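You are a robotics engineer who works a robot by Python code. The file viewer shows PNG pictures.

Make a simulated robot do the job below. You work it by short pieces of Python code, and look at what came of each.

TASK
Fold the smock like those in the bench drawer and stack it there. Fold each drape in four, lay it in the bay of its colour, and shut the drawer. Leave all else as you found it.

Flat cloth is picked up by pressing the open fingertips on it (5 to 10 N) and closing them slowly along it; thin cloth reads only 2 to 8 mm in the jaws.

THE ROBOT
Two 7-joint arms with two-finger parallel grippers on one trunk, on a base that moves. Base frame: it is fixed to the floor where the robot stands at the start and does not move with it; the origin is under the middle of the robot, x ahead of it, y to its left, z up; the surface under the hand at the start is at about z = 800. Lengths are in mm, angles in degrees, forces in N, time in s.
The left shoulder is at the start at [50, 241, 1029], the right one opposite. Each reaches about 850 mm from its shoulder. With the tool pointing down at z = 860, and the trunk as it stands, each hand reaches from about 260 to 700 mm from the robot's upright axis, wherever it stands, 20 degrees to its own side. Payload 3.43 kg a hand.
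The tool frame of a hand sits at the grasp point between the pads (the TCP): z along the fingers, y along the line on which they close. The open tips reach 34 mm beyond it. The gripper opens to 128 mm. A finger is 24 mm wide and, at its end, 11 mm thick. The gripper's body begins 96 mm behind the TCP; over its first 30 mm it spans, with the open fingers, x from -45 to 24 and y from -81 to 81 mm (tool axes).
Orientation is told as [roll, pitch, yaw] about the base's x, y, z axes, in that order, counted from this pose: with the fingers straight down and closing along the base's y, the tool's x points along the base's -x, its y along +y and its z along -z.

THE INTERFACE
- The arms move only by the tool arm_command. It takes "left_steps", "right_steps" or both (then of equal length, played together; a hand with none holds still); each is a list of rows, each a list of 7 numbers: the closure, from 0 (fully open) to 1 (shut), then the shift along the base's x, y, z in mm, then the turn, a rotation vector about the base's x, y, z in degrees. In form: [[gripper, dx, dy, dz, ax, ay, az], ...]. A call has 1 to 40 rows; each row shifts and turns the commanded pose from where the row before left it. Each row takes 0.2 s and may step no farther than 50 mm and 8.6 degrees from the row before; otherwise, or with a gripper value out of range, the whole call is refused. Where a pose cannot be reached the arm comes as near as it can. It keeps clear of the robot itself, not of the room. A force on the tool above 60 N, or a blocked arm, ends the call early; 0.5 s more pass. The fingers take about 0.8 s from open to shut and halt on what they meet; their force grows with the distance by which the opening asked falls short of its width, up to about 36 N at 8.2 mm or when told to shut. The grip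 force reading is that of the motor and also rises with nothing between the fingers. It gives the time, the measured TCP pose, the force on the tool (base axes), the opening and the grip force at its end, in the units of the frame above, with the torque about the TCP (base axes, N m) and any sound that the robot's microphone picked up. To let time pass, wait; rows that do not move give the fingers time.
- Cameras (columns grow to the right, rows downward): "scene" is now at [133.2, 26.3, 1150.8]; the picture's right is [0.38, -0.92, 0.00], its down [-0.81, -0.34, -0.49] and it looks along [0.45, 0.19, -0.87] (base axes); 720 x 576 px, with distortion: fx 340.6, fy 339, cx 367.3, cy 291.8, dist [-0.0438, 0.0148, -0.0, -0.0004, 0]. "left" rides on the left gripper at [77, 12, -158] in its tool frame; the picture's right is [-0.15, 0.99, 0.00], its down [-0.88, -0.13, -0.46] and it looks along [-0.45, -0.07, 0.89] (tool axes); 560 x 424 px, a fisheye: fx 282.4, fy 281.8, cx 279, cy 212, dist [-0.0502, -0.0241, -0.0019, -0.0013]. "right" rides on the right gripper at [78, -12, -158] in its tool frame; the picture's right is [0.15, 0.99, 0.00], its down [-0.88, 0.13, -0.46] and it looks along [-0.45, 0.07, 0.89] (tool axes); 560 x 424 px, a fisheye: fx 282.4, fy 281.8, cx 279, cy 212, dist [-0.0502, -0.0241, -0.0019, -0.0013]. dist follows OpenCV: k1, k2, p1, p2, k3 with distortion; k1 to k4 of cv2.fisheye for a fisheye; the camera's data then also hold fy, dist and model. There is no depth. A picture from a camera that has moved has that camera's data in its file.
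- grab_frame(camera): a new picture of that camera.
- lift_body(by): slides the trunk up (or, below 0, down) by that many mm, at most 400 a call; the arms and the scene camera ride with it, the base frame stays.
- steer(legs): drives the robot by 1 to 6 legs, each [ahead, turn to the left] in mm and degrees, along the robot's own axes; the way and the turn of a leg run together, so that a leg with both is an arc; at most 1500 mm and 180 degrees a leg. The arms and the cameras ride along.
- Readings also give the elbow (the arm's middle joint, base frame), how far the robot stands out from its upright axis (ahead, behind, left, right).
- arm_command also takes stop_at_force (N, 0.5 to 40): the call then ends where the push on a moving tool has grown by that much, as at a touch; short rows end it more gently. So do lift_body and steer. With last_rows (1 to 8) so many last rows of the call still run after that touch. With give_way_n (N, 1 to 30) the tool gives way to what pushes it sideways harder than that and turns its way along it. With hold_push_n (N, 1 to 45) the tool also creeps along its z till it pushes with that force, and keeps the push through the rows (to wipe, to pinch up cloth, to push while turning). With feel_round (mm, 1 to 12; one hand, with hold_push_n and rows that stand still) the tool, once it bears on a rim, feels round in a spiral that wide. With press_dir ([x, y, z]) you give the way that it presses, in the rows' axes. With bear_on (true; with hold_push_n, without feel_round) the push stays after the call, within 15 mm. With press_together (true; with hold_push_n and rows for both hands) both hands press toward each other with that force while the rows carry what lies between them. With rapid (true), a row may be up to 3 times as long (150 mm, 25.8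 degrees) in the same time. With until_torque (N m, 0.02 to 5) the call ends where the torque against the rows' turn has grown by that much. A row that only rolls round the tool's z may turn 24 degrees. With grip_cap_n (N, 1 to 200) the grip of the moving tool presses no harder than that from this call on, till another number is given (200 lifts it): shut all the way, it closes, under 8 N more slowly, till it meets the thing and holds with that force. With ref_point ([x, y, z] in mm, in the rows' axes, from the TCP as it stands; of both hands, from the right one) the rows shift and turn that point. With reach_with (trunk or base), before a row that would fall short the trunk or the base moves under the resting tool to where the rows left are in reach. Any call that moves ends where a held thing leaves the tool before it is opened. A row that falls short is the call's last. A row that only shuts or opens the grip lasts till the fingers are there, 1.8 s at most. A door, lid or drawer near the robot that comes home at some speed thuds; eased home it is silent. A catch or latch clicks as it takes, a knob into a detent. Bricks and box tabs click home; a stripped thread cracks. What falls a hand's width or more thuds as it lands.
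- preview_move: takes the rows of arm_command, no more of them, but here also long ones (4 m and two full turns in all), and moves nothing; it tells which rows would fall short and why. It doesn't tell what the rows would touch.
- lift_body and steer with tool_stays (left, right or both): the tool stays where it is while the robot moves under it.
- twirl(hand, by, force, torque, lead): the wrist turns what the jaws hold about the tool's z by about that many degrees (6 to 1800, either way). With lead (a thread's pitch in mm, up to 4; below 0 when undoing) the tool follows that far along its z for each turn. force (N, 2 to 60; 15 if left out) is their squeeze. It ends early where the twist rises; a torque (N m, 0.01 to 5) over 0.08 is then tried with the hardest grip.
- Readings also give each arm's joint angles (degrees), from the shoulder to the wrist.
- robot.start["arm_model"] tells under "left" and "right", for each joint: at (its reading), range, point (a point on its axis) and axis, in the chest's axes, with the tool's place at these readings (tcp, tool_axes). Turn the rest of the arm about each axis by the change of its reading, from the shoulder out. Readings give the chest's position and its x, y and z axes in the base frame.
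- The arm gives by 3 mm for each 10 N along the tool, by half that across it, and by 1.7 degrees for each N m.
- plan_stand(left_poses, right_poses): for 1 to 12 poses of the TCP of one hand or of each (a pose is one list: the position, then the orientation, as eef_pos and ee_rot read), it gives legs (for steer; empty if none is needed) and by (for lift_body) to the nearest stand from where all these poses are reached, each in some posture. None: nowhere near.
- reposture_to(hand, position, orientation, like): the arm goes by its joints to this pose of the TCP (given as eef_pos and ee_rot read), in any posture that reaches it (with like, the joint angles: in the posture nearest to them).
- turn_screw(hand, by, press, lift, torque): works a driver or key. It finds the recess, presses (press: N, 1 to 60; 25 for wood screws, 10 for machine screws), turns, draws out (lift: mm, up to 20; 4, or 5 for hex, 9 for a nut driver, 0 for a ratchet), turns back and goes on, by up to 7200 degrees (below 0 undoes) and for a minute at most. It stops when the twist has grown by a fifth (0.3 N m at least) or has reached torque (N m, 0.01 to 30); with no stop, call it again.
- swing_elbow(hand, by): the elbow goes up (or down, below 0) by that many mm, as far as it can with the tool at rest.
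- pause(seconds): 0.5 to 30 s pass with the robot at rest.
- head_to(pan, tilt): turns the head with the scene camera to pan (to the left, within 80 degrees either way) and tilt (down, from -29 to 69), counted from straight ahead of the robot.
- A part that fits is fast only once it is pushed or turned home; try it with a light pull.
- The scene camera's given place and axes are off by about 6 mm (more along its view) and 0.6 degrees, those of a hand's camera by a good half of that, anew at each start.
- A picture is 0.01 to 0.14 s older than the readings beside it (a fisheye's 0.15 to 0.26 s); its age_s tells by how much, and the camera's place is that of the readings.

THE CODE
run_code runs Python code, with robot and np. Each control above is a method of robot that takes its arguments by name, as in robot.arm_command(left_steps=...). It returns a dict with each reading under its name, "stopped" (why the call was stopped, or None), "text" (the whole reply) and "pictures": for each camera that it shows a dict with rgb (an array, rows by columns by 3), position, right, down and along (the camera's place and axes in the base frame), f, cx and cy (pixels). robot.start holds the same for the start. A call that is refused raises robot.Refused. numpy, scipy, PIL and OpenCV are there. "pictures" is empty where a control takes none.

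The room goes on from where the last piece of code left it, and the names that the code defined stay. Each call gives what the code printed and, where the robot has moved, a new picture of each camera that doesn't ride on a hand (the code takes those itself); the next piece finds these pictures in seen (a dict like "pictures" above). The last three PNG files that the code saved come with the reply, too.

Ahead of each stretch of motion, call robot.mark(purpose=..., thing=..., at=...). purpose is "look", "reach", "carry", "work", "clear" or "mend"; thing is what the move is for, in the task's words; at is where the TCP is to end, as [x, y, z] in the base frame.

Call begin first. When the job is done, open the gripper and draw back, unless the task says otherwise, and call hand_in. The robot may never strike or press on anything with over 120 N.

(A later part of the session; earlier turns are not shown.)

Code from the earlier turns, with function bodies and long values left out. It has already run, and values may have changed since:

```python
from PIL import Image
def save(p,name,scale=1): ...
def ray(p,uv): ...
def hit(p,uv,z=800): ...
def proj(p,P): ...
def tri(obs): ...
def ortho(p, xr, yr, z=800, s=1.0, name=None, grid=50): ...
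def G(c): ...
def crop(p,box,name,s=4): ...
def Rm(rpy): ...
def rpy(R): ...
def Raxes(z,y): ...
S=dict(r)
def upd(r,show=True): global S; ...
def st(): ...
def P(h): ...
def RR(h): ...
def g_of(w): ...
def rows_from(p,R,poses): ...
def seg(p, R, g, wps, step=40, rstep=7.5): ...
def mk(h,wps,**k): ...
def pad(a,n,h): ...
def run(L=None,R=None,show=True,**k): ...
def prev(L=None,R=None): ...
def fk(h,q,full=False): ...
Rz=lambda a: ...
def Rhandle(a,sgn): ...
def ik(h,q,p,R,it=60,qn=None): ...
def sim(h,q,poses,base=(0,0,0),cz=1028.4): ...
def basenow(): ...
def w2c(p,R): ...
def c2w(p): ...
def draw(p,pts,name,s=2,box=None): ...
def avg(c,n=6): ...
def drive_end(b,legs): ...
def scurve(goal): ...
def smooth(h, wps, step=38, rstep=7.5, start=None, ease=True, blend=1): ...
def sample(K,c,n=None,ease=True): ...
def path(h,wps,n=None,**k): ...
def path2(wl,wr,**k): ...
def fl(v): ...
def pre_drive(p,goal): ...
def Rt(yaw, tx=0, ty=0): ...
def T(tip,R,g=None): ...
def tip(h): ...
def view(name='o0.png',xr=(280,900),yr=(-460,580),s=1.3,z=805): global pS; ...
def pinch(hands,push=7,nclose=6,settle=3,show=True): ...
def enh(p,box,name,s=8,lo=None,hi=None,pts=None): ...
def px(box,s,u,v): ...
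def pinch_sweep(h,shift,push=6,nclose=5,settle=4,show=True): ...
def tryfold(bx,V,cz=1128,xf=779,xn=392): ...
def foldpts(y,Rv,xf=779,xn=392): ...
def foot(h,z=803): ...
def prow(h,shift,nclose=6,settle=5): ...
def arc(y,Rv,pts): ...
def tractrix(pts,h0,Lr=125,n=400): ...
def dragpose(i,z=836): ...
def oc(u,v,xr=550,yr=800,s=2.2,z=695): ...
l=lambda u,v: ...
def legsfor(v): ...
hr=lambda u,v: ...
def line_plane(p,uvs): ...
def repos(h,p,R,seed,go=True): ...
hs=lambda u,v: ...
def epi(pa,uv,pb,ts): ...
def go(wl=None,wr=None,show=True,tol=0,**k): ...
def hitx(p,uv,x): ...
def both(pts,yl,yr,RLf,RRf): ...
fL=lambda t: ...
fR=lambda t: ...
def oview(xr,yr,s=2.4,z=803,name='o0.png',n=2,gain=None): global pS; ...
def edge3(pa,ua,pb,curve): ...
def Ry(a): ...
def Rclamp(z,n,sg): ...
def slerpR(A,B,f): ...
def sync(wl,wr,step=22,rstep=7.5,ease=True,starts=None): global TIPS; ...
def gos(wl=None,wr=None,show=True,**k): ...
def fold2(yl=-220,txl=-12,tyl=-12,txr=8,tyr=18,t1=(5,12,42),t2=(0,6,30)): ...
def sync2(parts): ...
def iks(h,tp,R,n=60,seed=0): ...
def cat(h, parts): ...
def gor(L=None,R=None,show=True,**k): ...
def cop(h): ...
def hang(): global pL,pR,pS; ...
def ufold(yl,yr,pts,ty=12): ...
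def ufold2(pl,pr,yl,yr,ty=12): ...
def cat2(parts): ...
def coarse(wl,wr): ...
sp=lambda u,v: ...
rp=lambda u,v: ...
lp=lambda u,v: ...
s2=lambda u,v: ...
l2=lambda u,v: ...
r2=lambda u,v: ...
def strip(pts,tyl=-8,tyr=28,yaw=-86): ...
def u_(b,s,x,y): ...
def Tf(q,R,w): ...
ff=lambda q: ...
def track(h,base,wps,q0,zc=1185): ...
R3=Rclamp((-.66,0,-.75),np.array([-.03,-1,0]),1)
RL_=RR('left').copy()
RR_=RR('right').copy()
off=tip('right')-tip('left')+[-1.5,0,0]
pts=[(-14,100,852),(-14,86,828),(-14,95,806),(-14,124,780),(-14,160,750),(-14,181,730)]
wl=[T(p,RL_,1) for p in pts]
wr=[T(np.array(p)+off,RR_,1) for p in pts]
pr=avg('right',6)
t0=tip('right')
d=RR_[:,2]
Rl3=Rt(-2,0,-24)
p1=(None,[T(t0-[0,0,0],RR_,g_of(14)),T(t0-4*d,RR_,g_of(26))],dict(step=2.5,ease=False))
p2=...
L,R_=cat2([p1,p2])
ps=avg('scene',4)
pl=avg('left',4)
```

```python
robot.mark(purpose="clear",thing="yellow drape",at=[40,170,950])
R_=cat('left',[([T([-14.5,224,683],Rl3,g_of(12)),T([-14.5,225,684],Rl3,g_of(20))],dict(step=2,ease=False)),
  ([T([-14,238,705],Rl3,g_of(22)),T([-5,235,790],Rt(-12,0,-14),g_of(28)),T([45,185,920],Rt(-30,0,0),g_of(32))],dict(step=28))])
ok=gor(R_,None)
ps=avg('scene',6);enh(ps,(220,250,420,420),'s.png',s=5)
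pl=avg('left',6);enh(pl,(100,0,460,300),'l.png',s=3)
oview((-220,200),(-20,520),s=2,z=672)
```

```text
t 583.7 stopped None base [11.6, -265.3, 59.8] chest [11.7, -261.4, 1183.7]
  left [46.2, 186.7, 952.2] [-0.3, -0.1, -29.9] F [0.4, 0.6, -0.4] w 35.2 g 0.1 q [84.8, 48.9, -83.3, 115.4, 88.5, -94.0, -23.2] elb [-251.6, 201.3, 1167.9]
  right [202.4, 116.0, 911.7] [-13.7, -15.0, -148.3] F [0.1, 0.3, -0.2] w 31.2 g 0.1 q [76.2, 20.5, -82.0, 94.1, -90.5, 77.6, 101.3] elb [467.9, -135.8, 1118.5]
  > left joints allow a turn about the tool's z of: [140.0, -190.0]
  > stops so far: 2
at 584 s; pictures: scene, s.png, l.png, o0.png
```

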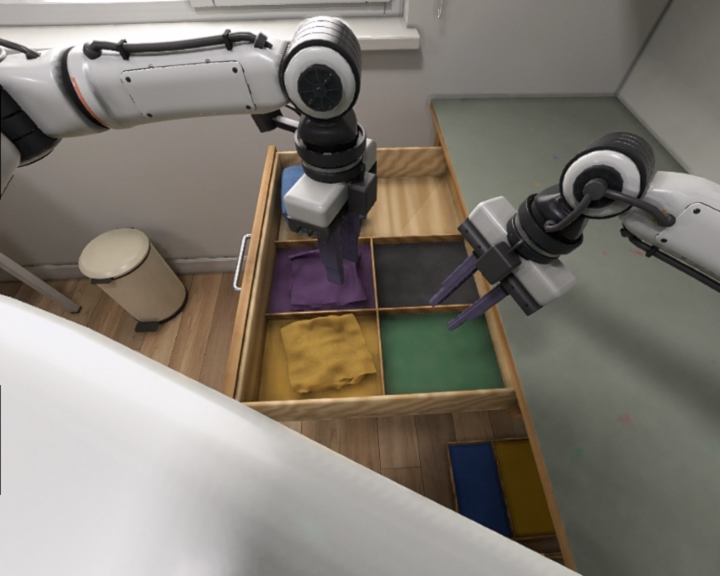

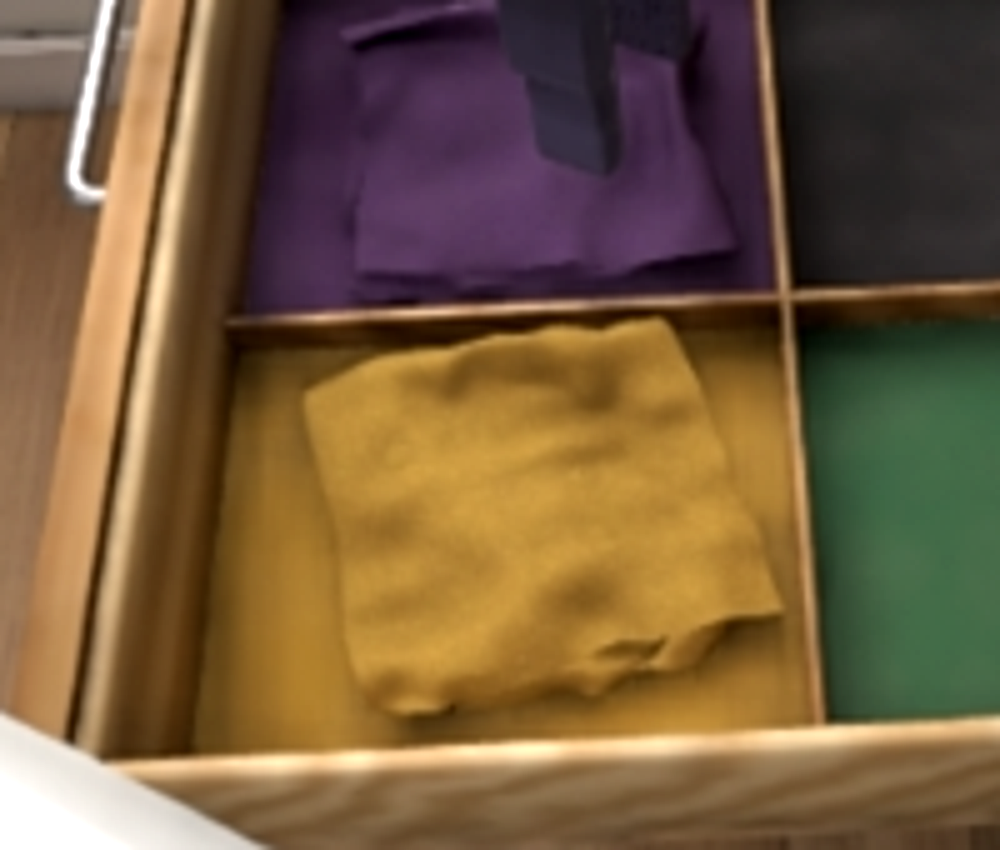

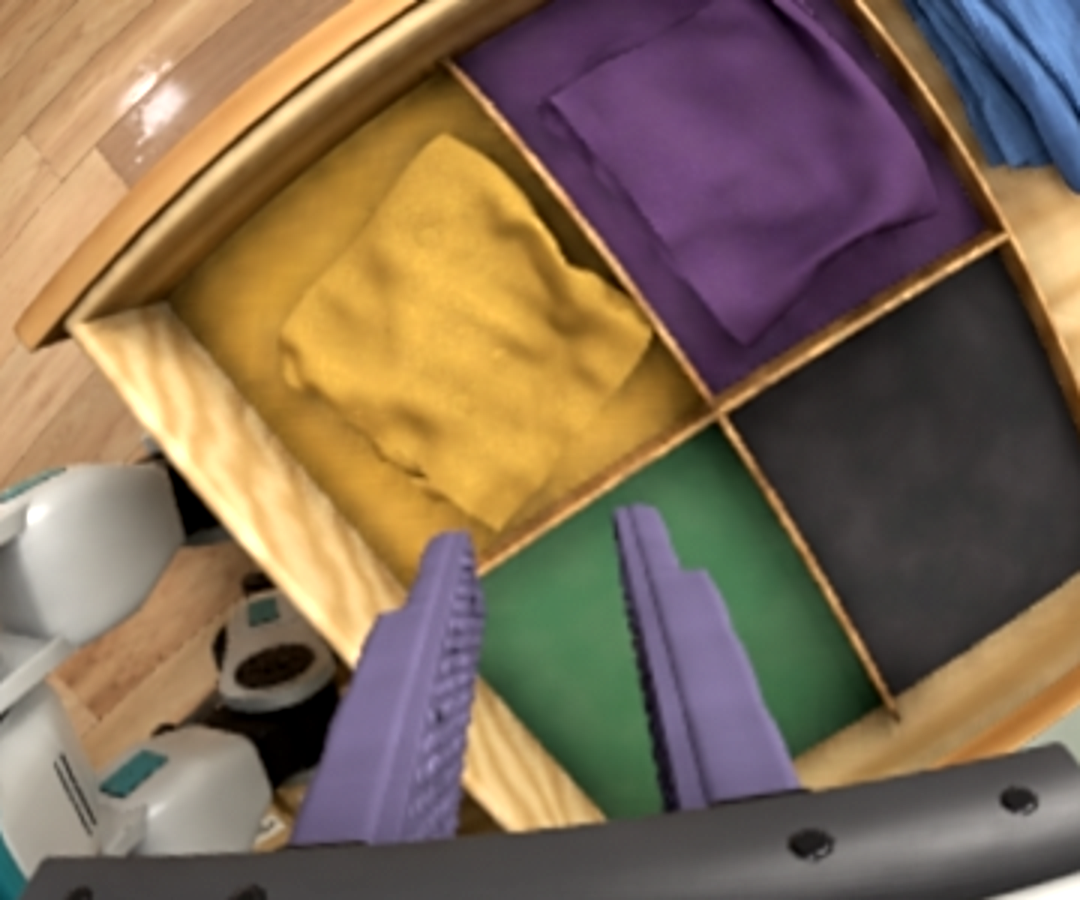

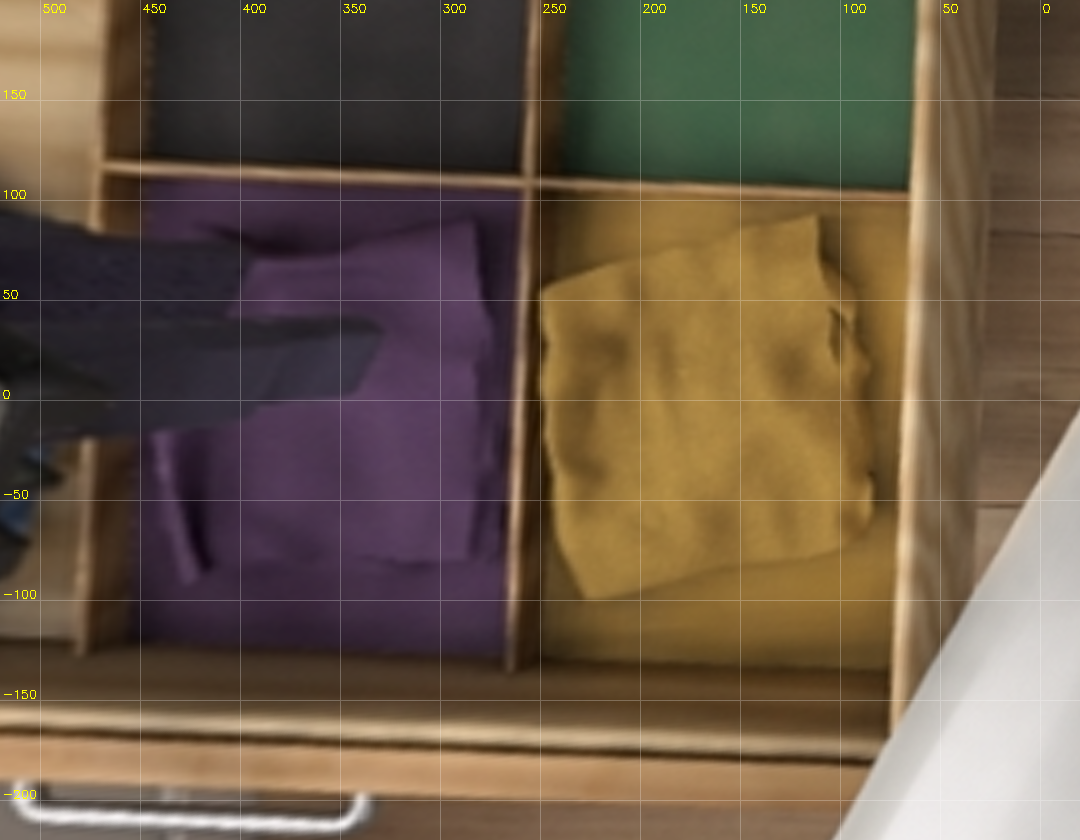

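```python
robot.mark(purpose="reach",thing="dark drape",at=[433,-229,912])
r=robot.steer(legs=[[14,-59.8]]);upd(r)
r=robot.head_to(pan=-22,tilt=46);upd(r,False)
ps=avg('scene',10);Image.fromarray(ps['rgb']).resize((1080,864)).save('s.png')
uv=proj(ps,[[560,-850,815]])[0];print(uv)
u,v=int(uv[0]),int(uv[1])
enh(ps,(u-70,v-55,u+70,v+55),'d.png',s=8,lo=8,hi=75)
```

```text
t 586.9 stopped None base [21.0, -253.4, -1.9] chest [23.1, -255.7, 1185.8]
  left [433.8, -73.6, 952.6] [-0.4, -0.2, -91.9] F [-1.1, 0.4, -0.3] w 31.8 g 0.1 q [84.8, 48.8, -83.2, 115.4, 88.5, -94.1, -23.8] elb [303.4, 199.4, 1166.4]
  right [446.6, -243.7, 911.6] [-13.7, -15.0, 150.1] F [-0.3, 0.8, -0.2] w 31.2 g 0.1 q [76.2, 20.5, -82.0, 94.2, -90.6, 77.6, 101.3] elb [352.5, -599.4, 1117.8]
  > stops so far: 2
[521.61316772 264.89667778]
at 588 s; pictures: scene, s.png, d.png
```

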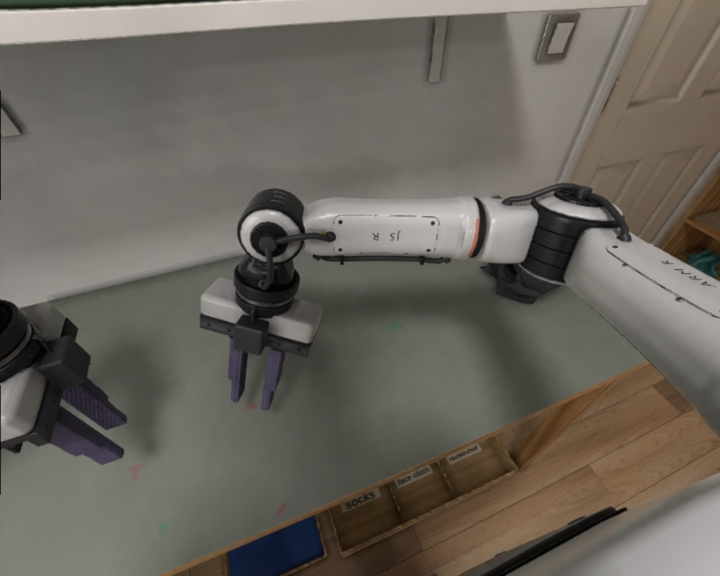

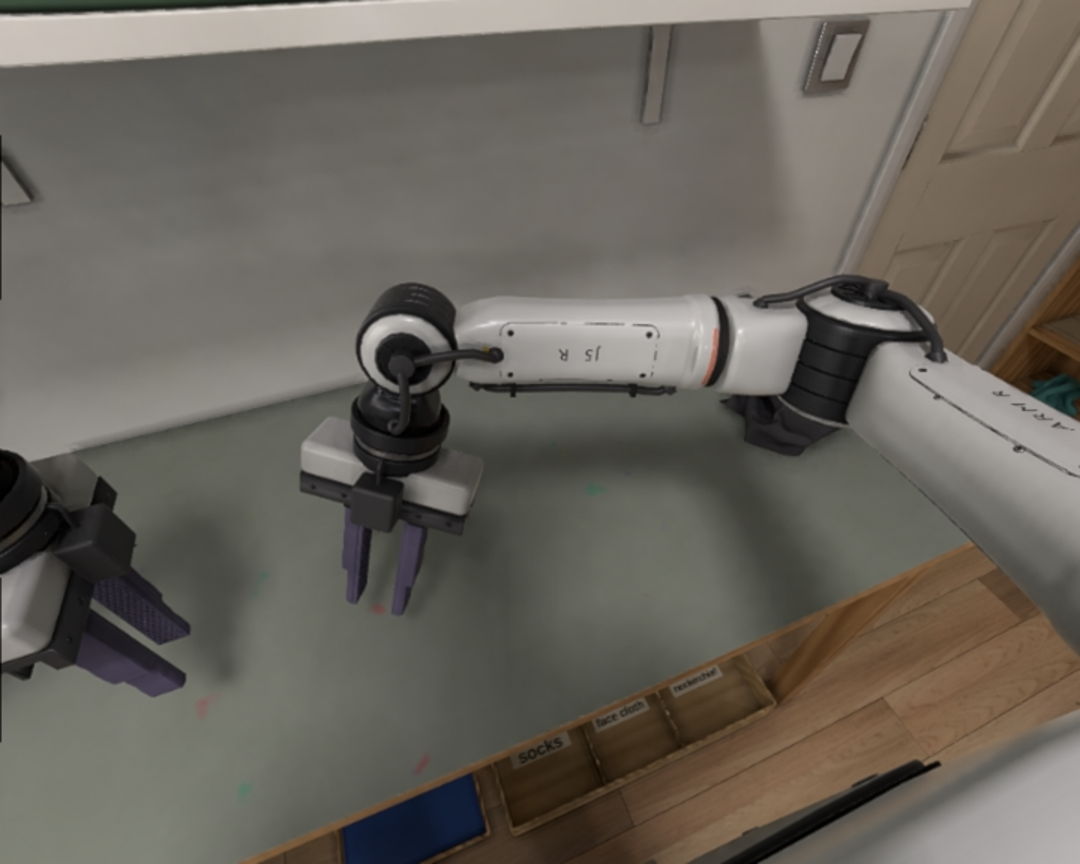

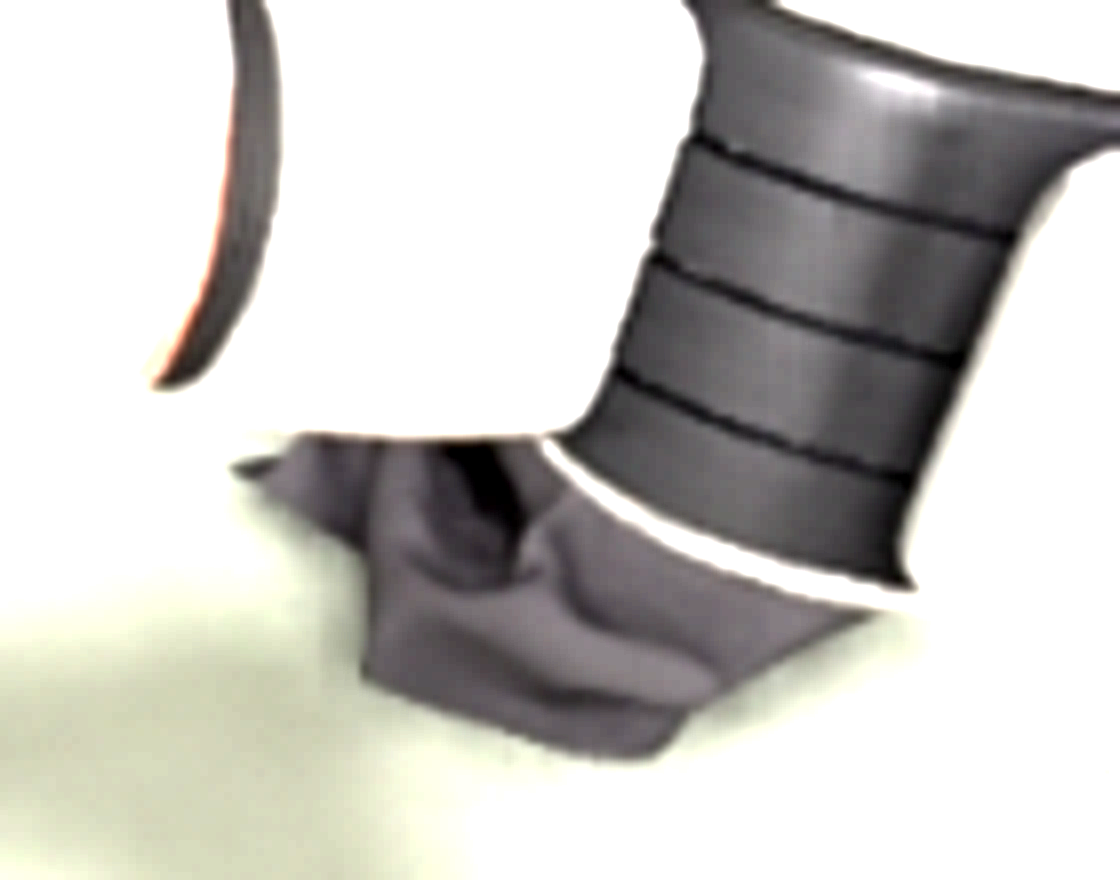

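```python
Rh=Rt(-195,6,-6)
wr=[T([490,-480,915],Rt(-200,-6,0),g_of(32)),T([530,-725,900],Rh,g_of(34))]
robot.mark(purpose="reach",thing="dark drape",at=fl(wr[-1][0]))
ok=gos(None,wr,step=40)
pr=avg('right',12);enh(pr,(140,0,540,330),'r.png',s=3,lo=5,hi=90)
ps=avg('scene',12);enh(ps,(u-70,v-55,u+70,v+55),'d.png',s=8,lo=8,hi=75)
```

```text
t 592.2 stopped None base [21.0, -253.4, -1.9] chest [23.4, -255.9, 1186.0]
  left [434.0, -74.0, 952.5] [-0.3, -0.2, -91.9] F [1.1, 0.2, 0.4] w 31.8 g 0.0 q [84.8, 48.8, -83.2, 115.4, 88.5, -94.0, -23.8] elb [305.6, 195.8, 1166.9]
  right [526.4, -721.5, 932.2] [4.3, 7.5, 165.2] F [-0.3, -0.2, -0.2] w 37.0 g 0.1 q [83.7, 63.6, -84.6, 84.0, -100.5, 85.6, 33.9] elb [209.9, -773.2, 1167.2]
  > right joints allow a turn about the tool's z of: [140.0, -200.0]
  > stops so far: 2
at 592 s; pictures: scene, r.png, d.png
```

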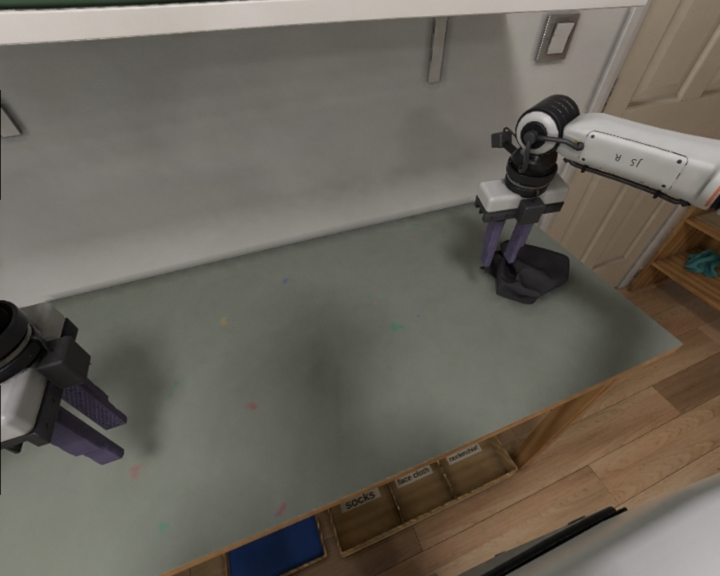

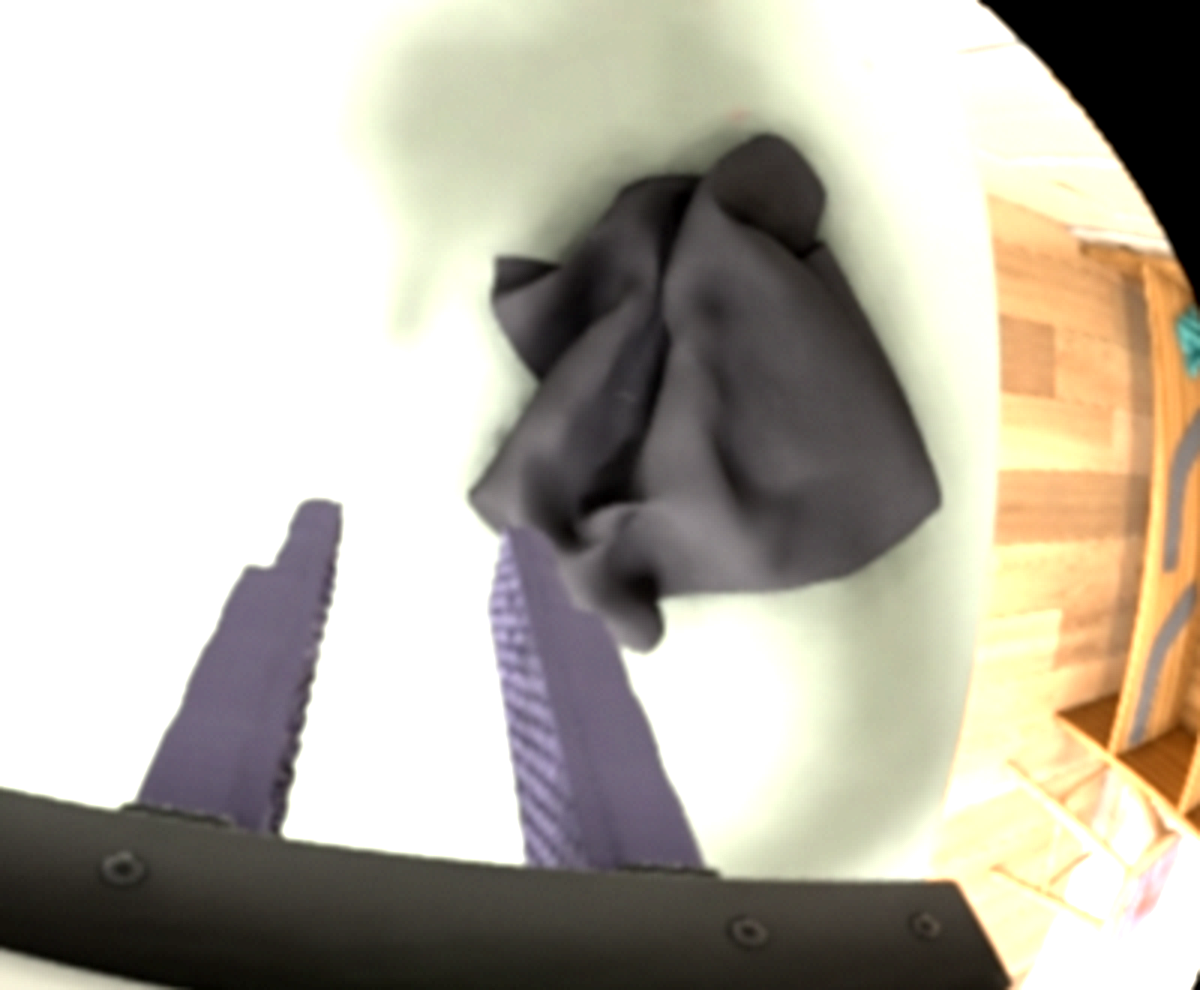

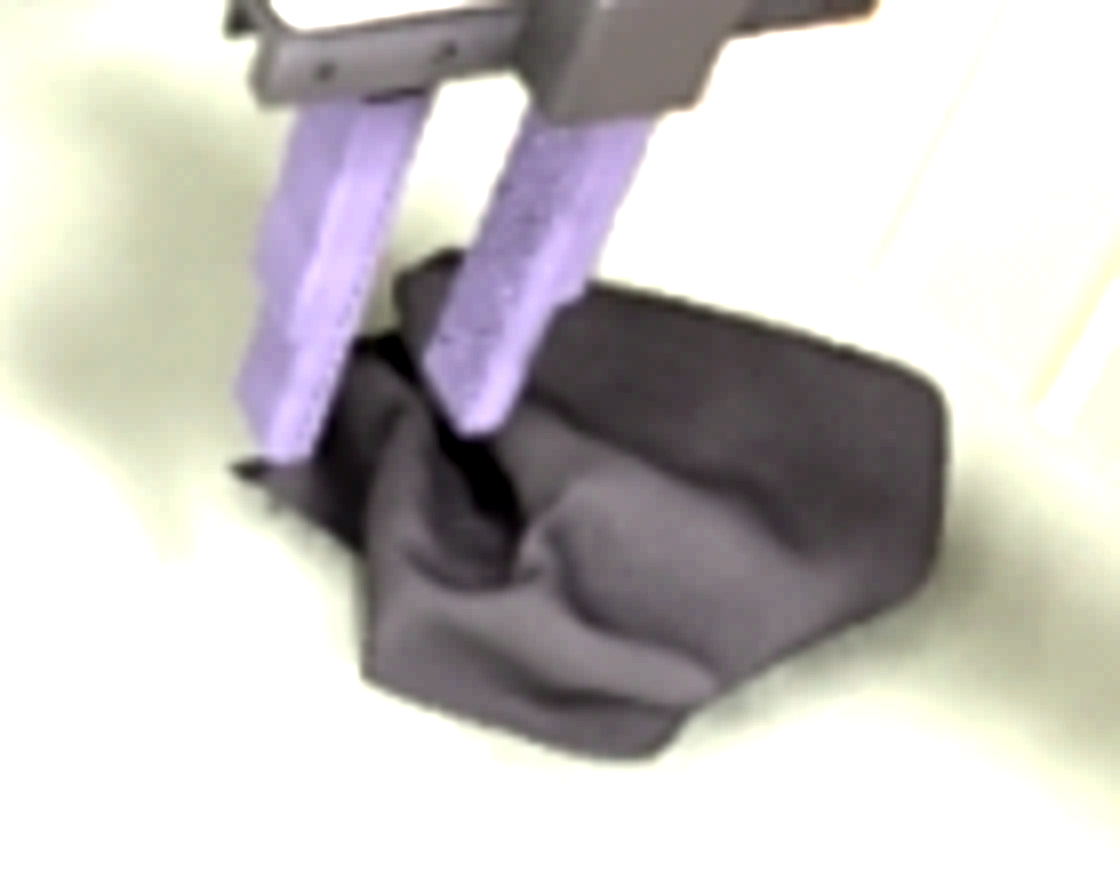

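```python
pr=avg('right',16);ps=avg('scene',16)
enh(pr,(285,60,375,200),'r.png',s=8,lo=5,hi=110)
enh(ps,(u-50,v-20,u+10,v+40),'d.png',s=15,lo=8,hi=110)
bR=(140,0);bS=(u-70,v-55)
for n,a,b in [('tip',(495,257),(228,468)),('lobe',(491,298),(265,492)),('near-left',(468,495),(362,678)),('near',(645,650),(650,757)),('right',(941,495),(940,400)),('far top',(765,135),(440,255))]:
    print(n,tri([(pr,u_(bR,3,*a)),(ps,u_(bS,8,*b))]))
```

```text
tip (array([ 612.7, -775.7,  792.1]), [0.5, 0.5])
lobe (array([ 595.8, -772.4,  798. ]), [2.2, 2.2])
near-left (array([ 524.7, -754.6,  794.7]), [0.2, 0.2])
near (array([ 462.2, -809. ,  804.5]), [9.5, 9.5])
right (array([ 516.7, -939. ,  839.2]), [1.7, 1.7])
far top (array([ 663.4, -893.5,  799.6]), [1.2, 1.2])
at 592 s; pictures: r.png, d.png
```

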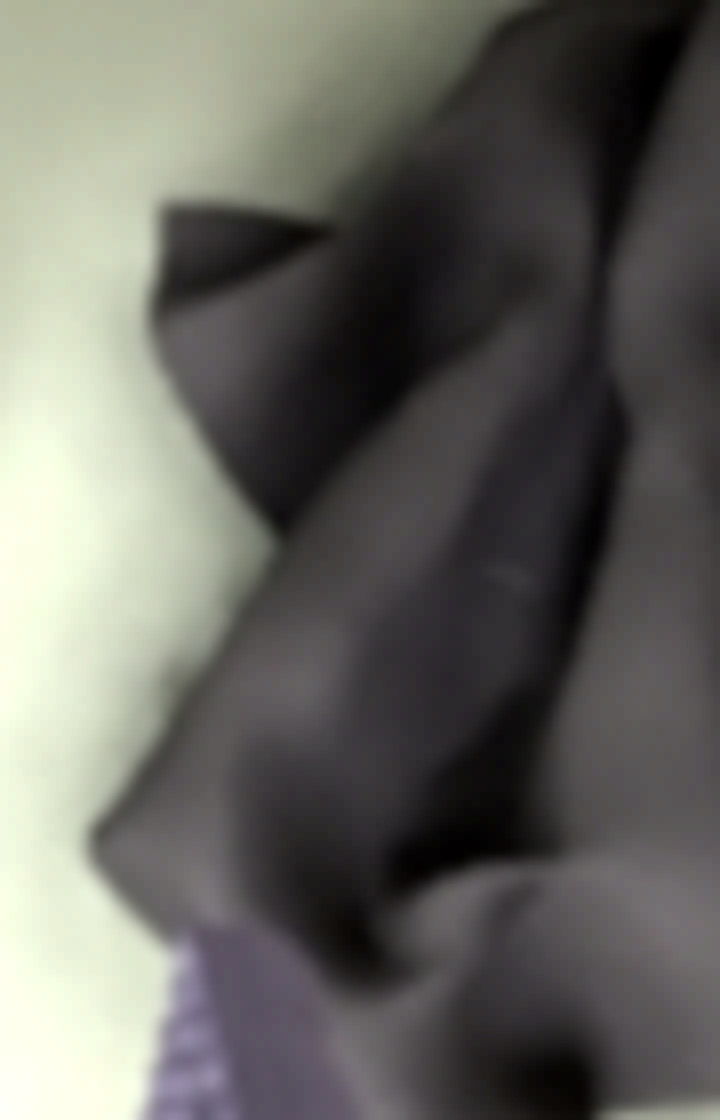

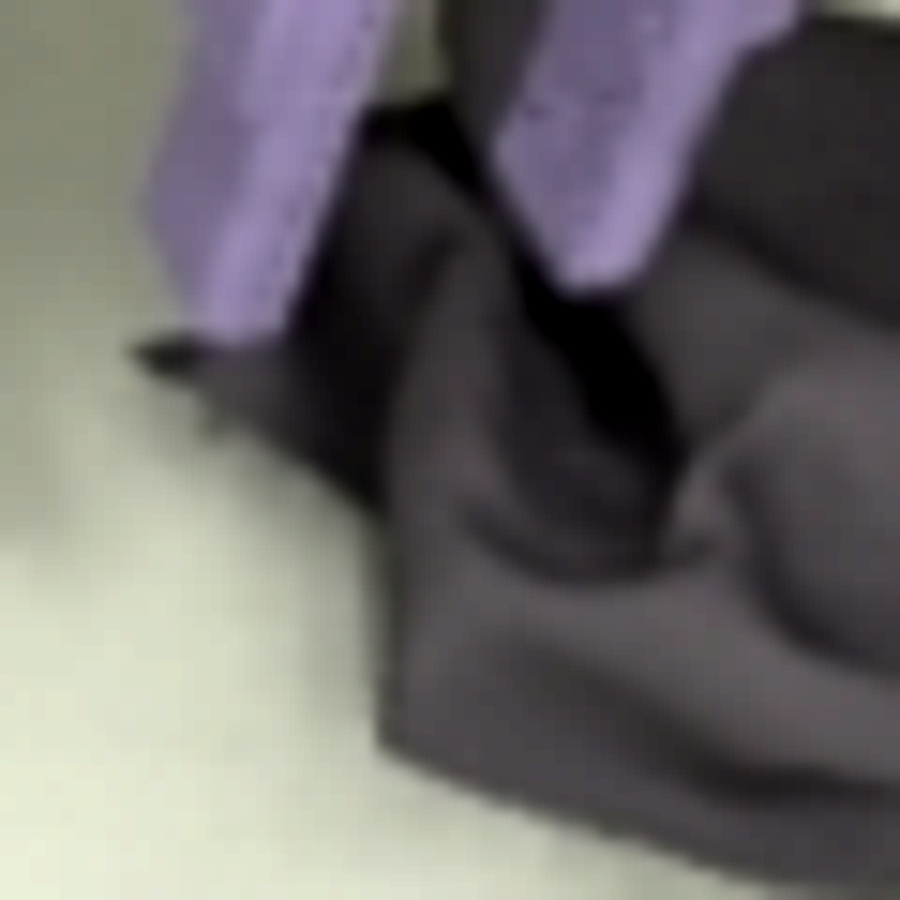

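```python
b=(285,60)
for n,v,z in [('corner',(162,203),802),('edge -y',(335,230),802),('fold start',(152,325),804),('fold end',(280,540),806),('rim end',(335,235),825)]:
    print(n,hit(pr,u_(b,8,*v),z).round(0))
im=ortho(pr,(520,680),(-860,-700),803,5,None).astype(float);Image.fromarray(np.clip((im-5)*2.6,0,255).astype(np.uint8)).save('o0.png')
```

```text
corner [[ 613. -774.  802.]]
edge -y [[ 607. -797.  802.]]
fold start [[ 596. -770.  804.]]
fold end [[ 565. -783.  806.]]
rim end [[ 605. -790.  825.]]
at 592 s; pictures: o0.png
```

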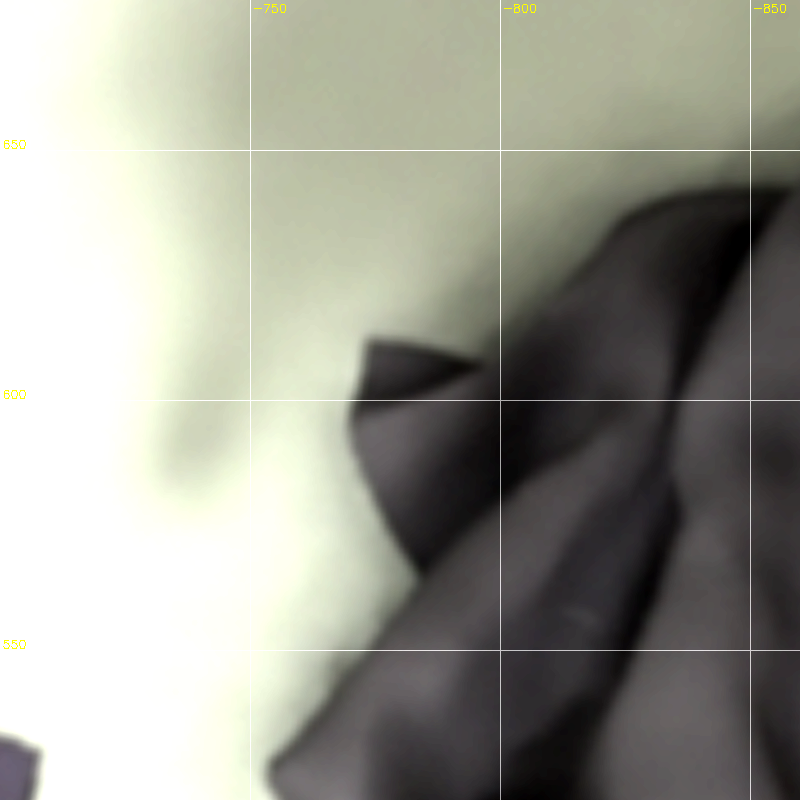

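```python
Rk=Rt(-148,12,7.5)
wr=[T([585,-765,865],Rt(-165,10,3),g_of(30)),T([604,-778,832],Rk,g_of(28))]
robot.mark(purpose="reach",thing="dark drape",at=fl(wr[-1][0]))
ok=gos(None,wr,step=20)
pr=avg('right',10);enh(pr,(200,90,400,280),'r.png',s=5,lo=5,hi=120,pts=foot('right',802))
print(tip('right'))
```

```text
t 594.8 stopped None base [21.0, -253.4, -1.9] chest [23.4, -255.9, 1186.0]
  left [434.0, -74.0, 952.5] [-0.3, -0.2, -91.9] F [-0.4, -0.8, -0.9] w 31.8 g 0.0 q [84.8, 48.9, -83.2, 115.4, 88.5, -94.0, -23.8] elb [305.6, 195.8, 1166.9]
  right [596.0, -782.8, 865.8] [0.0, 14.2, -147.9] F [0.2, 0.2, 0.7] w 28.0 g 0.1 q [75.0, 51.6, -78.7, 42.6, -85.7, 72.7, -45.5] elb [259.2, -737.3, 1135.8]
  > right joints allow a turn about the tool's z of: [210.0, -120.0]
  > stops so far: 2
[ 603.06537898 -778.36789612  832.8388581 ]
at 595 s; pictures: scene, r.png
```

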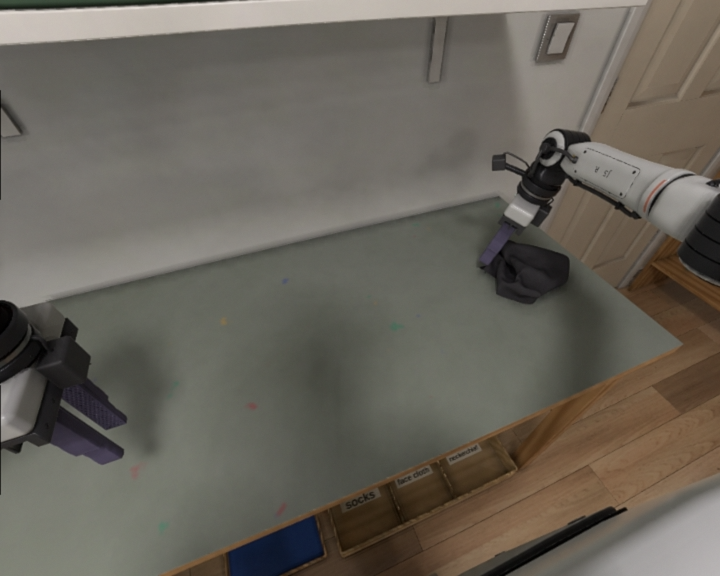

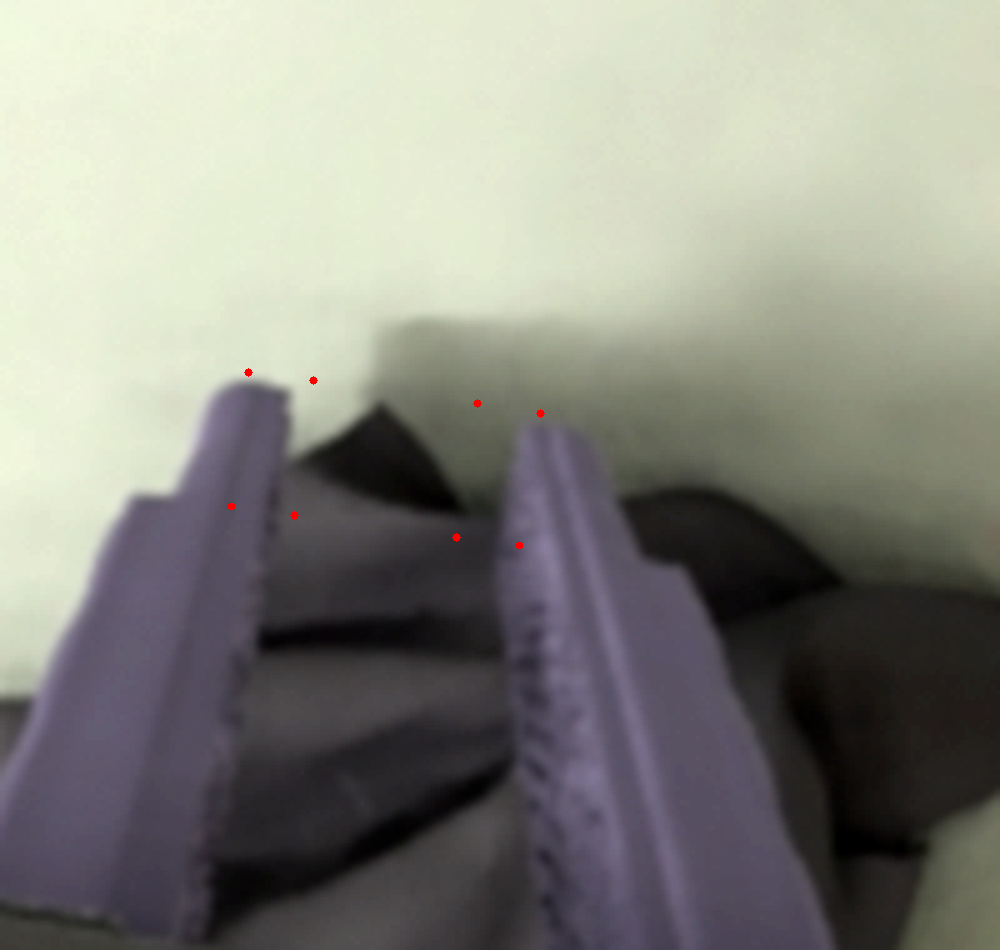

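```python
robot.mark(purpose="reach",thing="dark drape",at=[596,-782,838])
ok=gos(None,[T([614,-772,822],Rk,g_of(26)),T([614,-772,810],Rk,g_of(24)),T([603,-778.5,807.5],Rk,g_of(24))],step=6,show=False)
pr=avg('right',6);enh(pr,(200,90,400,280),'r0.png',s=4,lo=5,hi=120)
if ok:
    pinch_sweep('right',[0,0,0],push=6,nclose=7,settle=3)
    print(tip('right'))
    if S['right_width']>0.8 and not S['stopped']:
        robot.mark(purpose="work",thing="dark drape",at=[590,-750,905])
        ok=gos(None,[T([603,-774,825],Rk,1),T([598,-748,872],Rt(-140,12,6),1)],step=14)
pr=avg('right',8);enh(pr,(160,60,460,330),'r.png',s=3,lo=5,hi=120)
ps=avg('scene',10);enh(ps,(u-90,v-70,u+70,v+55),'d.png',s=7,lo=8,hi=100)
```

```text
t 600.0 stopped None base [21.0, -253.4, -1.9] chest [22.7, -255.5, 1186.0]
  left [433.6, -73.6, 952.7] [-0.3, -0.2, -91.9] F [0.1, 1.1, 0.2] w 31.8 g 0.0 q [84.8, 48.8, -83.2, 115.4, 88.5, -94.0, -23.8] elb [304.9, 192.7, 1167.9]
  right [597.8, -781.4, 837.0] [0.3, 14.2, -148.2] F [0.1, -1.0, 6.8] w 1.1 g 35.4 q [72.0, 48.9, -78.4, 38.3, -85.2, 69.7, -47.7] elb [268.4, -725.3, 1119.9]
  > right joints allow a turn about the tool's z of: [220.0, -120.0]
  > stops so far: 2
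[ 604.98220143 -777.15631144  804.03930993]
t 602.0 stopped None base [21.0, -253.4, -1.9] chest [23.3, -255.9, 1186.0]
  left [434.0, -74.0, 952.6] [-0.3, -0.2, -91.9] F [0.5, 0.0, -0.5] w 31.8 g 0.1 q [84.8, 48.8, -83.2, 115.4, 88.5, -94.0, -23.8] elb [304.9, 192.7, 1167.9]
  right [590.2, -752.2, 900.9] [2.6, 12.8, -139.8] F [0.0, 0.2, 0.8] w 1.0 g 35.9 q [78.1, 55.6, -79.2, 56.3, -89.3, 75.8, -42.6] elb [245.2, -749.2, 1148.8]
  > right joints allow a turn about the tool's z of: [210.0, -130.0]
  > stops so far: 2
Traceback (most recent call last):
  File "code212", line 11, in <module>
    ps=avg('scene',10);enh(ps,(u-90,v-70,u+70,v+55),'d.png',s=7,lo=8,hi=100)
                                    ~^~~
TypeError: unsupported operand type(s) for -: 'tuple' and 'int'
at 602 s; pictures: scene, r0.png, r.png
```

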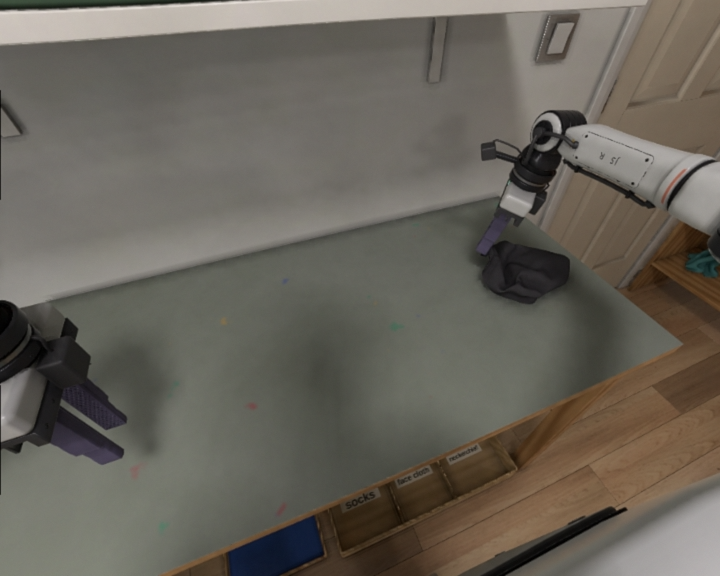

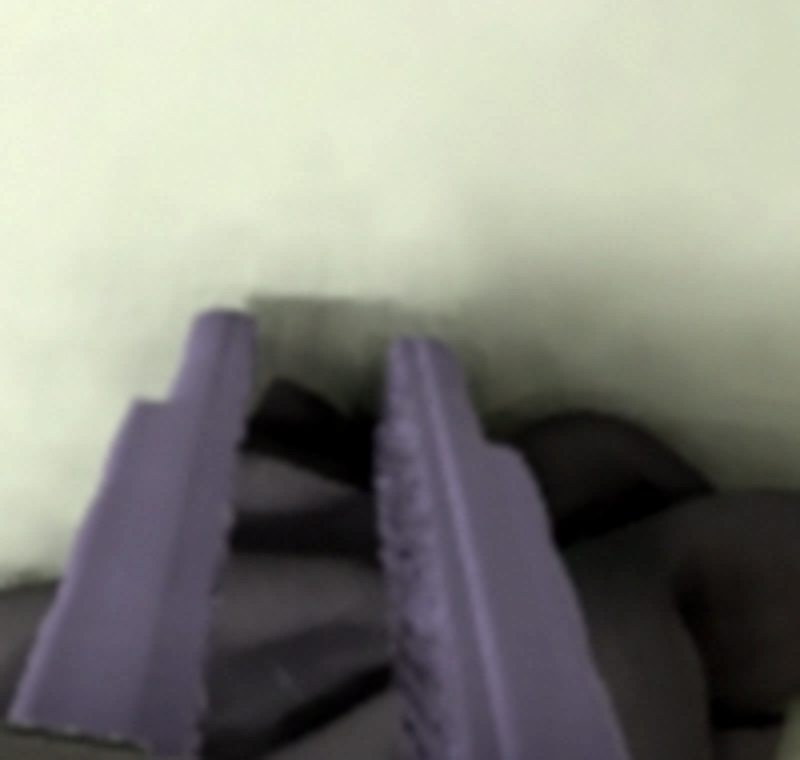

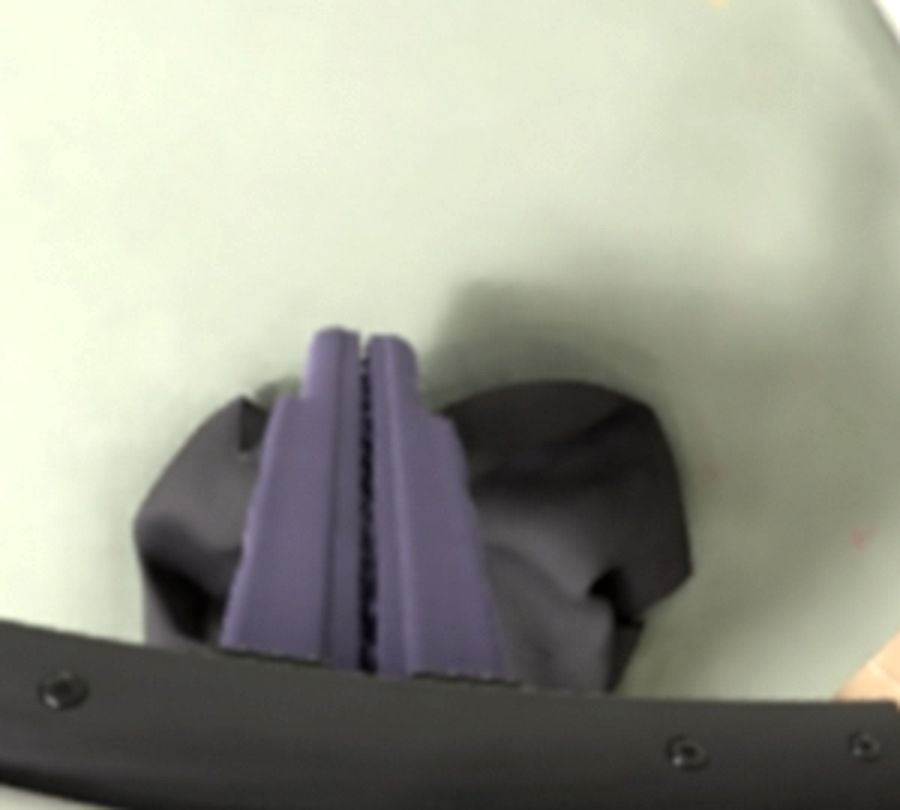

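```python
wr=[T([535,-690,970],Rt(-155,22,3),1),T([470,-560,1110],Rt(-172,38,0),1),T([440,-420,1235],Rt(-180,50,8),1)]
robot.mark(purpose="work",thing="dark drape",at=fl(wr[-1][0]))
ok=gos(None,wr,step=26)
r=robot.head_to(pan=-8,tilt=42);upd(r,False)
ps=avg('scene',10);enh(ps,(300,0,660,480),'d.png',s=2.5 and 3,lo=8,hi=120)
```

```text
t 606.9 stopped None base [21.0, -253.4, -1.9] chest [23.3, -255.9, 1186.2]
  left [433.9, -74.0, 952.5] [-0.3, -0.1, -91.9] F [0.9, -0.1, 0.0] w 31.8 g 0.1 q [84.8, 48.8, -83.3, 115.4, 88.4, -94.0, -23.8] elb [304.9, 192.7, 1167.9]
  right [413.1, -422.1, 1257.1] [-10.2, 49.8, 175.5] F [0.0, -0.1, 0.6] w 1.0 g 35.4 q [115.0, 48.4, -59.1, 132.5, -93.2, 101.3, 81.0] elb [251.6, -728.1, 1287.4]
  > right joints allow a turn about the tool's z of: [90.0, -250.0]
  > stops so far: 2
at 608 s; pictures: scene, d.png
```

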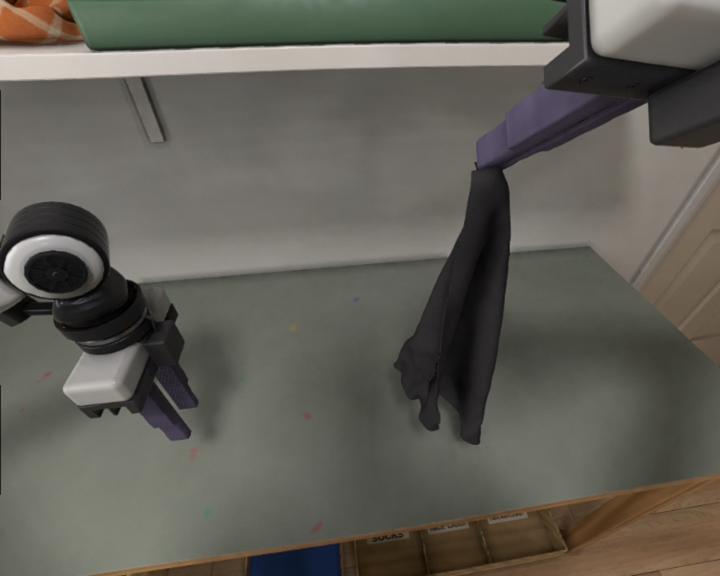

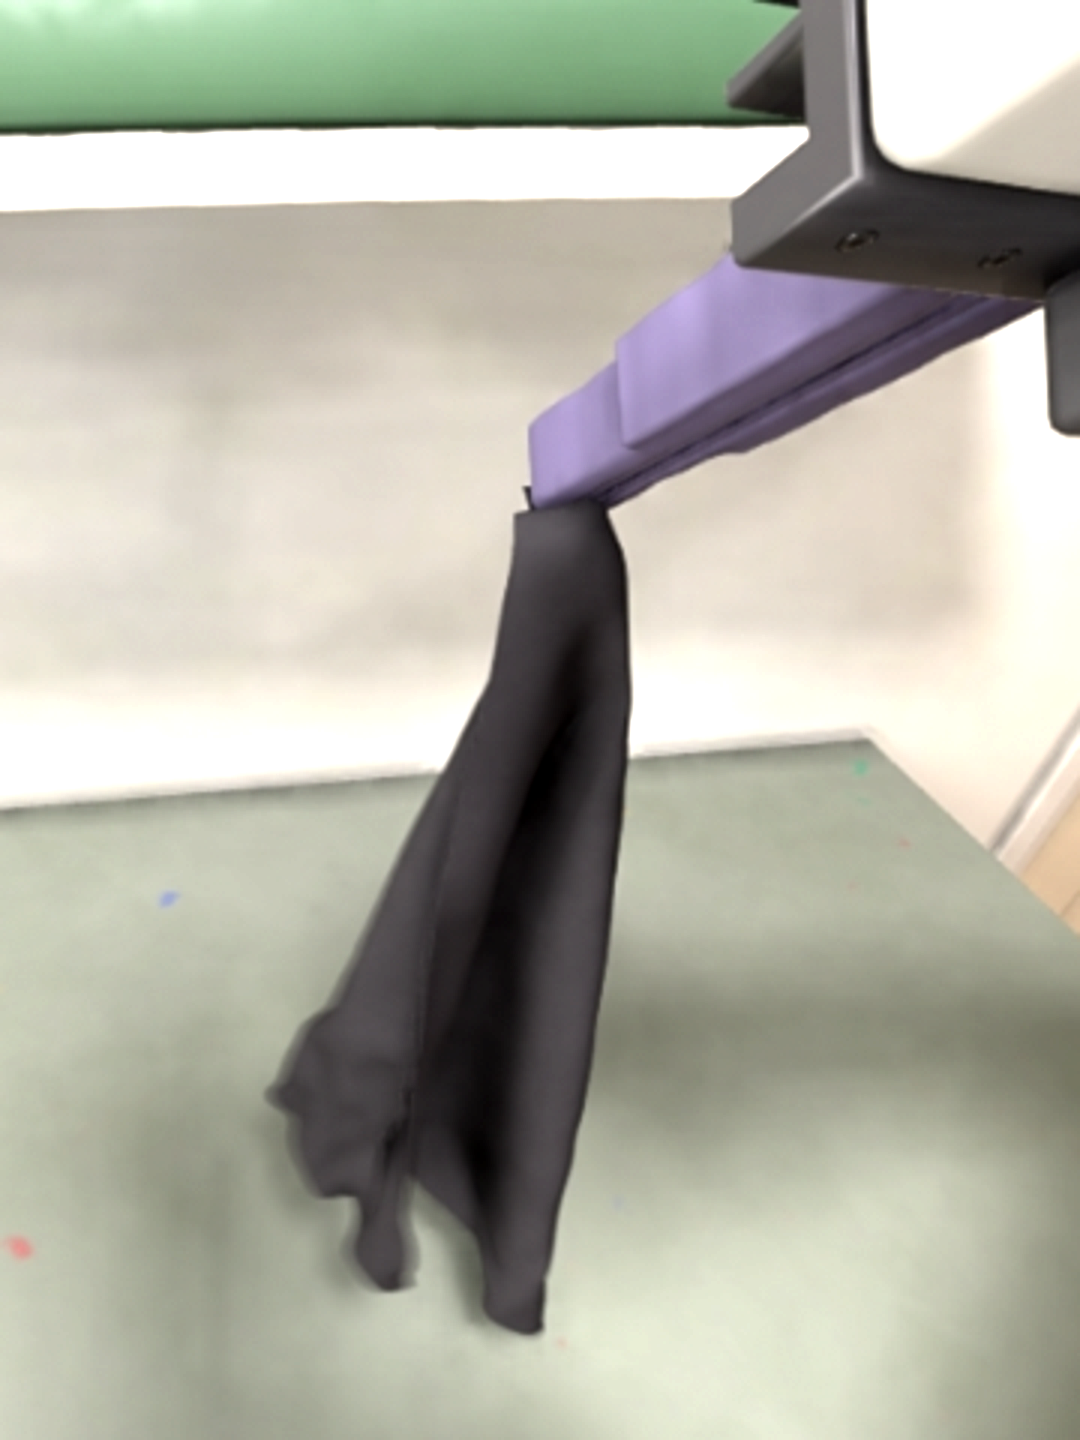

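```python
ps=avg('scene',16);enh(ps,(380,310,500,455),'d.png',s=8,lo=15,hi=75)
pl=avg('left',8);pr=avg('right',8)
Image.fromarray(np.clip(np.hstack([pl['rgb'],pr['rgb']])*1.6,0,255).astype(np.uint8)).resize((1680,636)).save('l.png')
print(tip('right'))
```

```text
[ 439.1452282  -418.15769786 1235.20127487]
at 612 s; pictures: d.png, l.png
```

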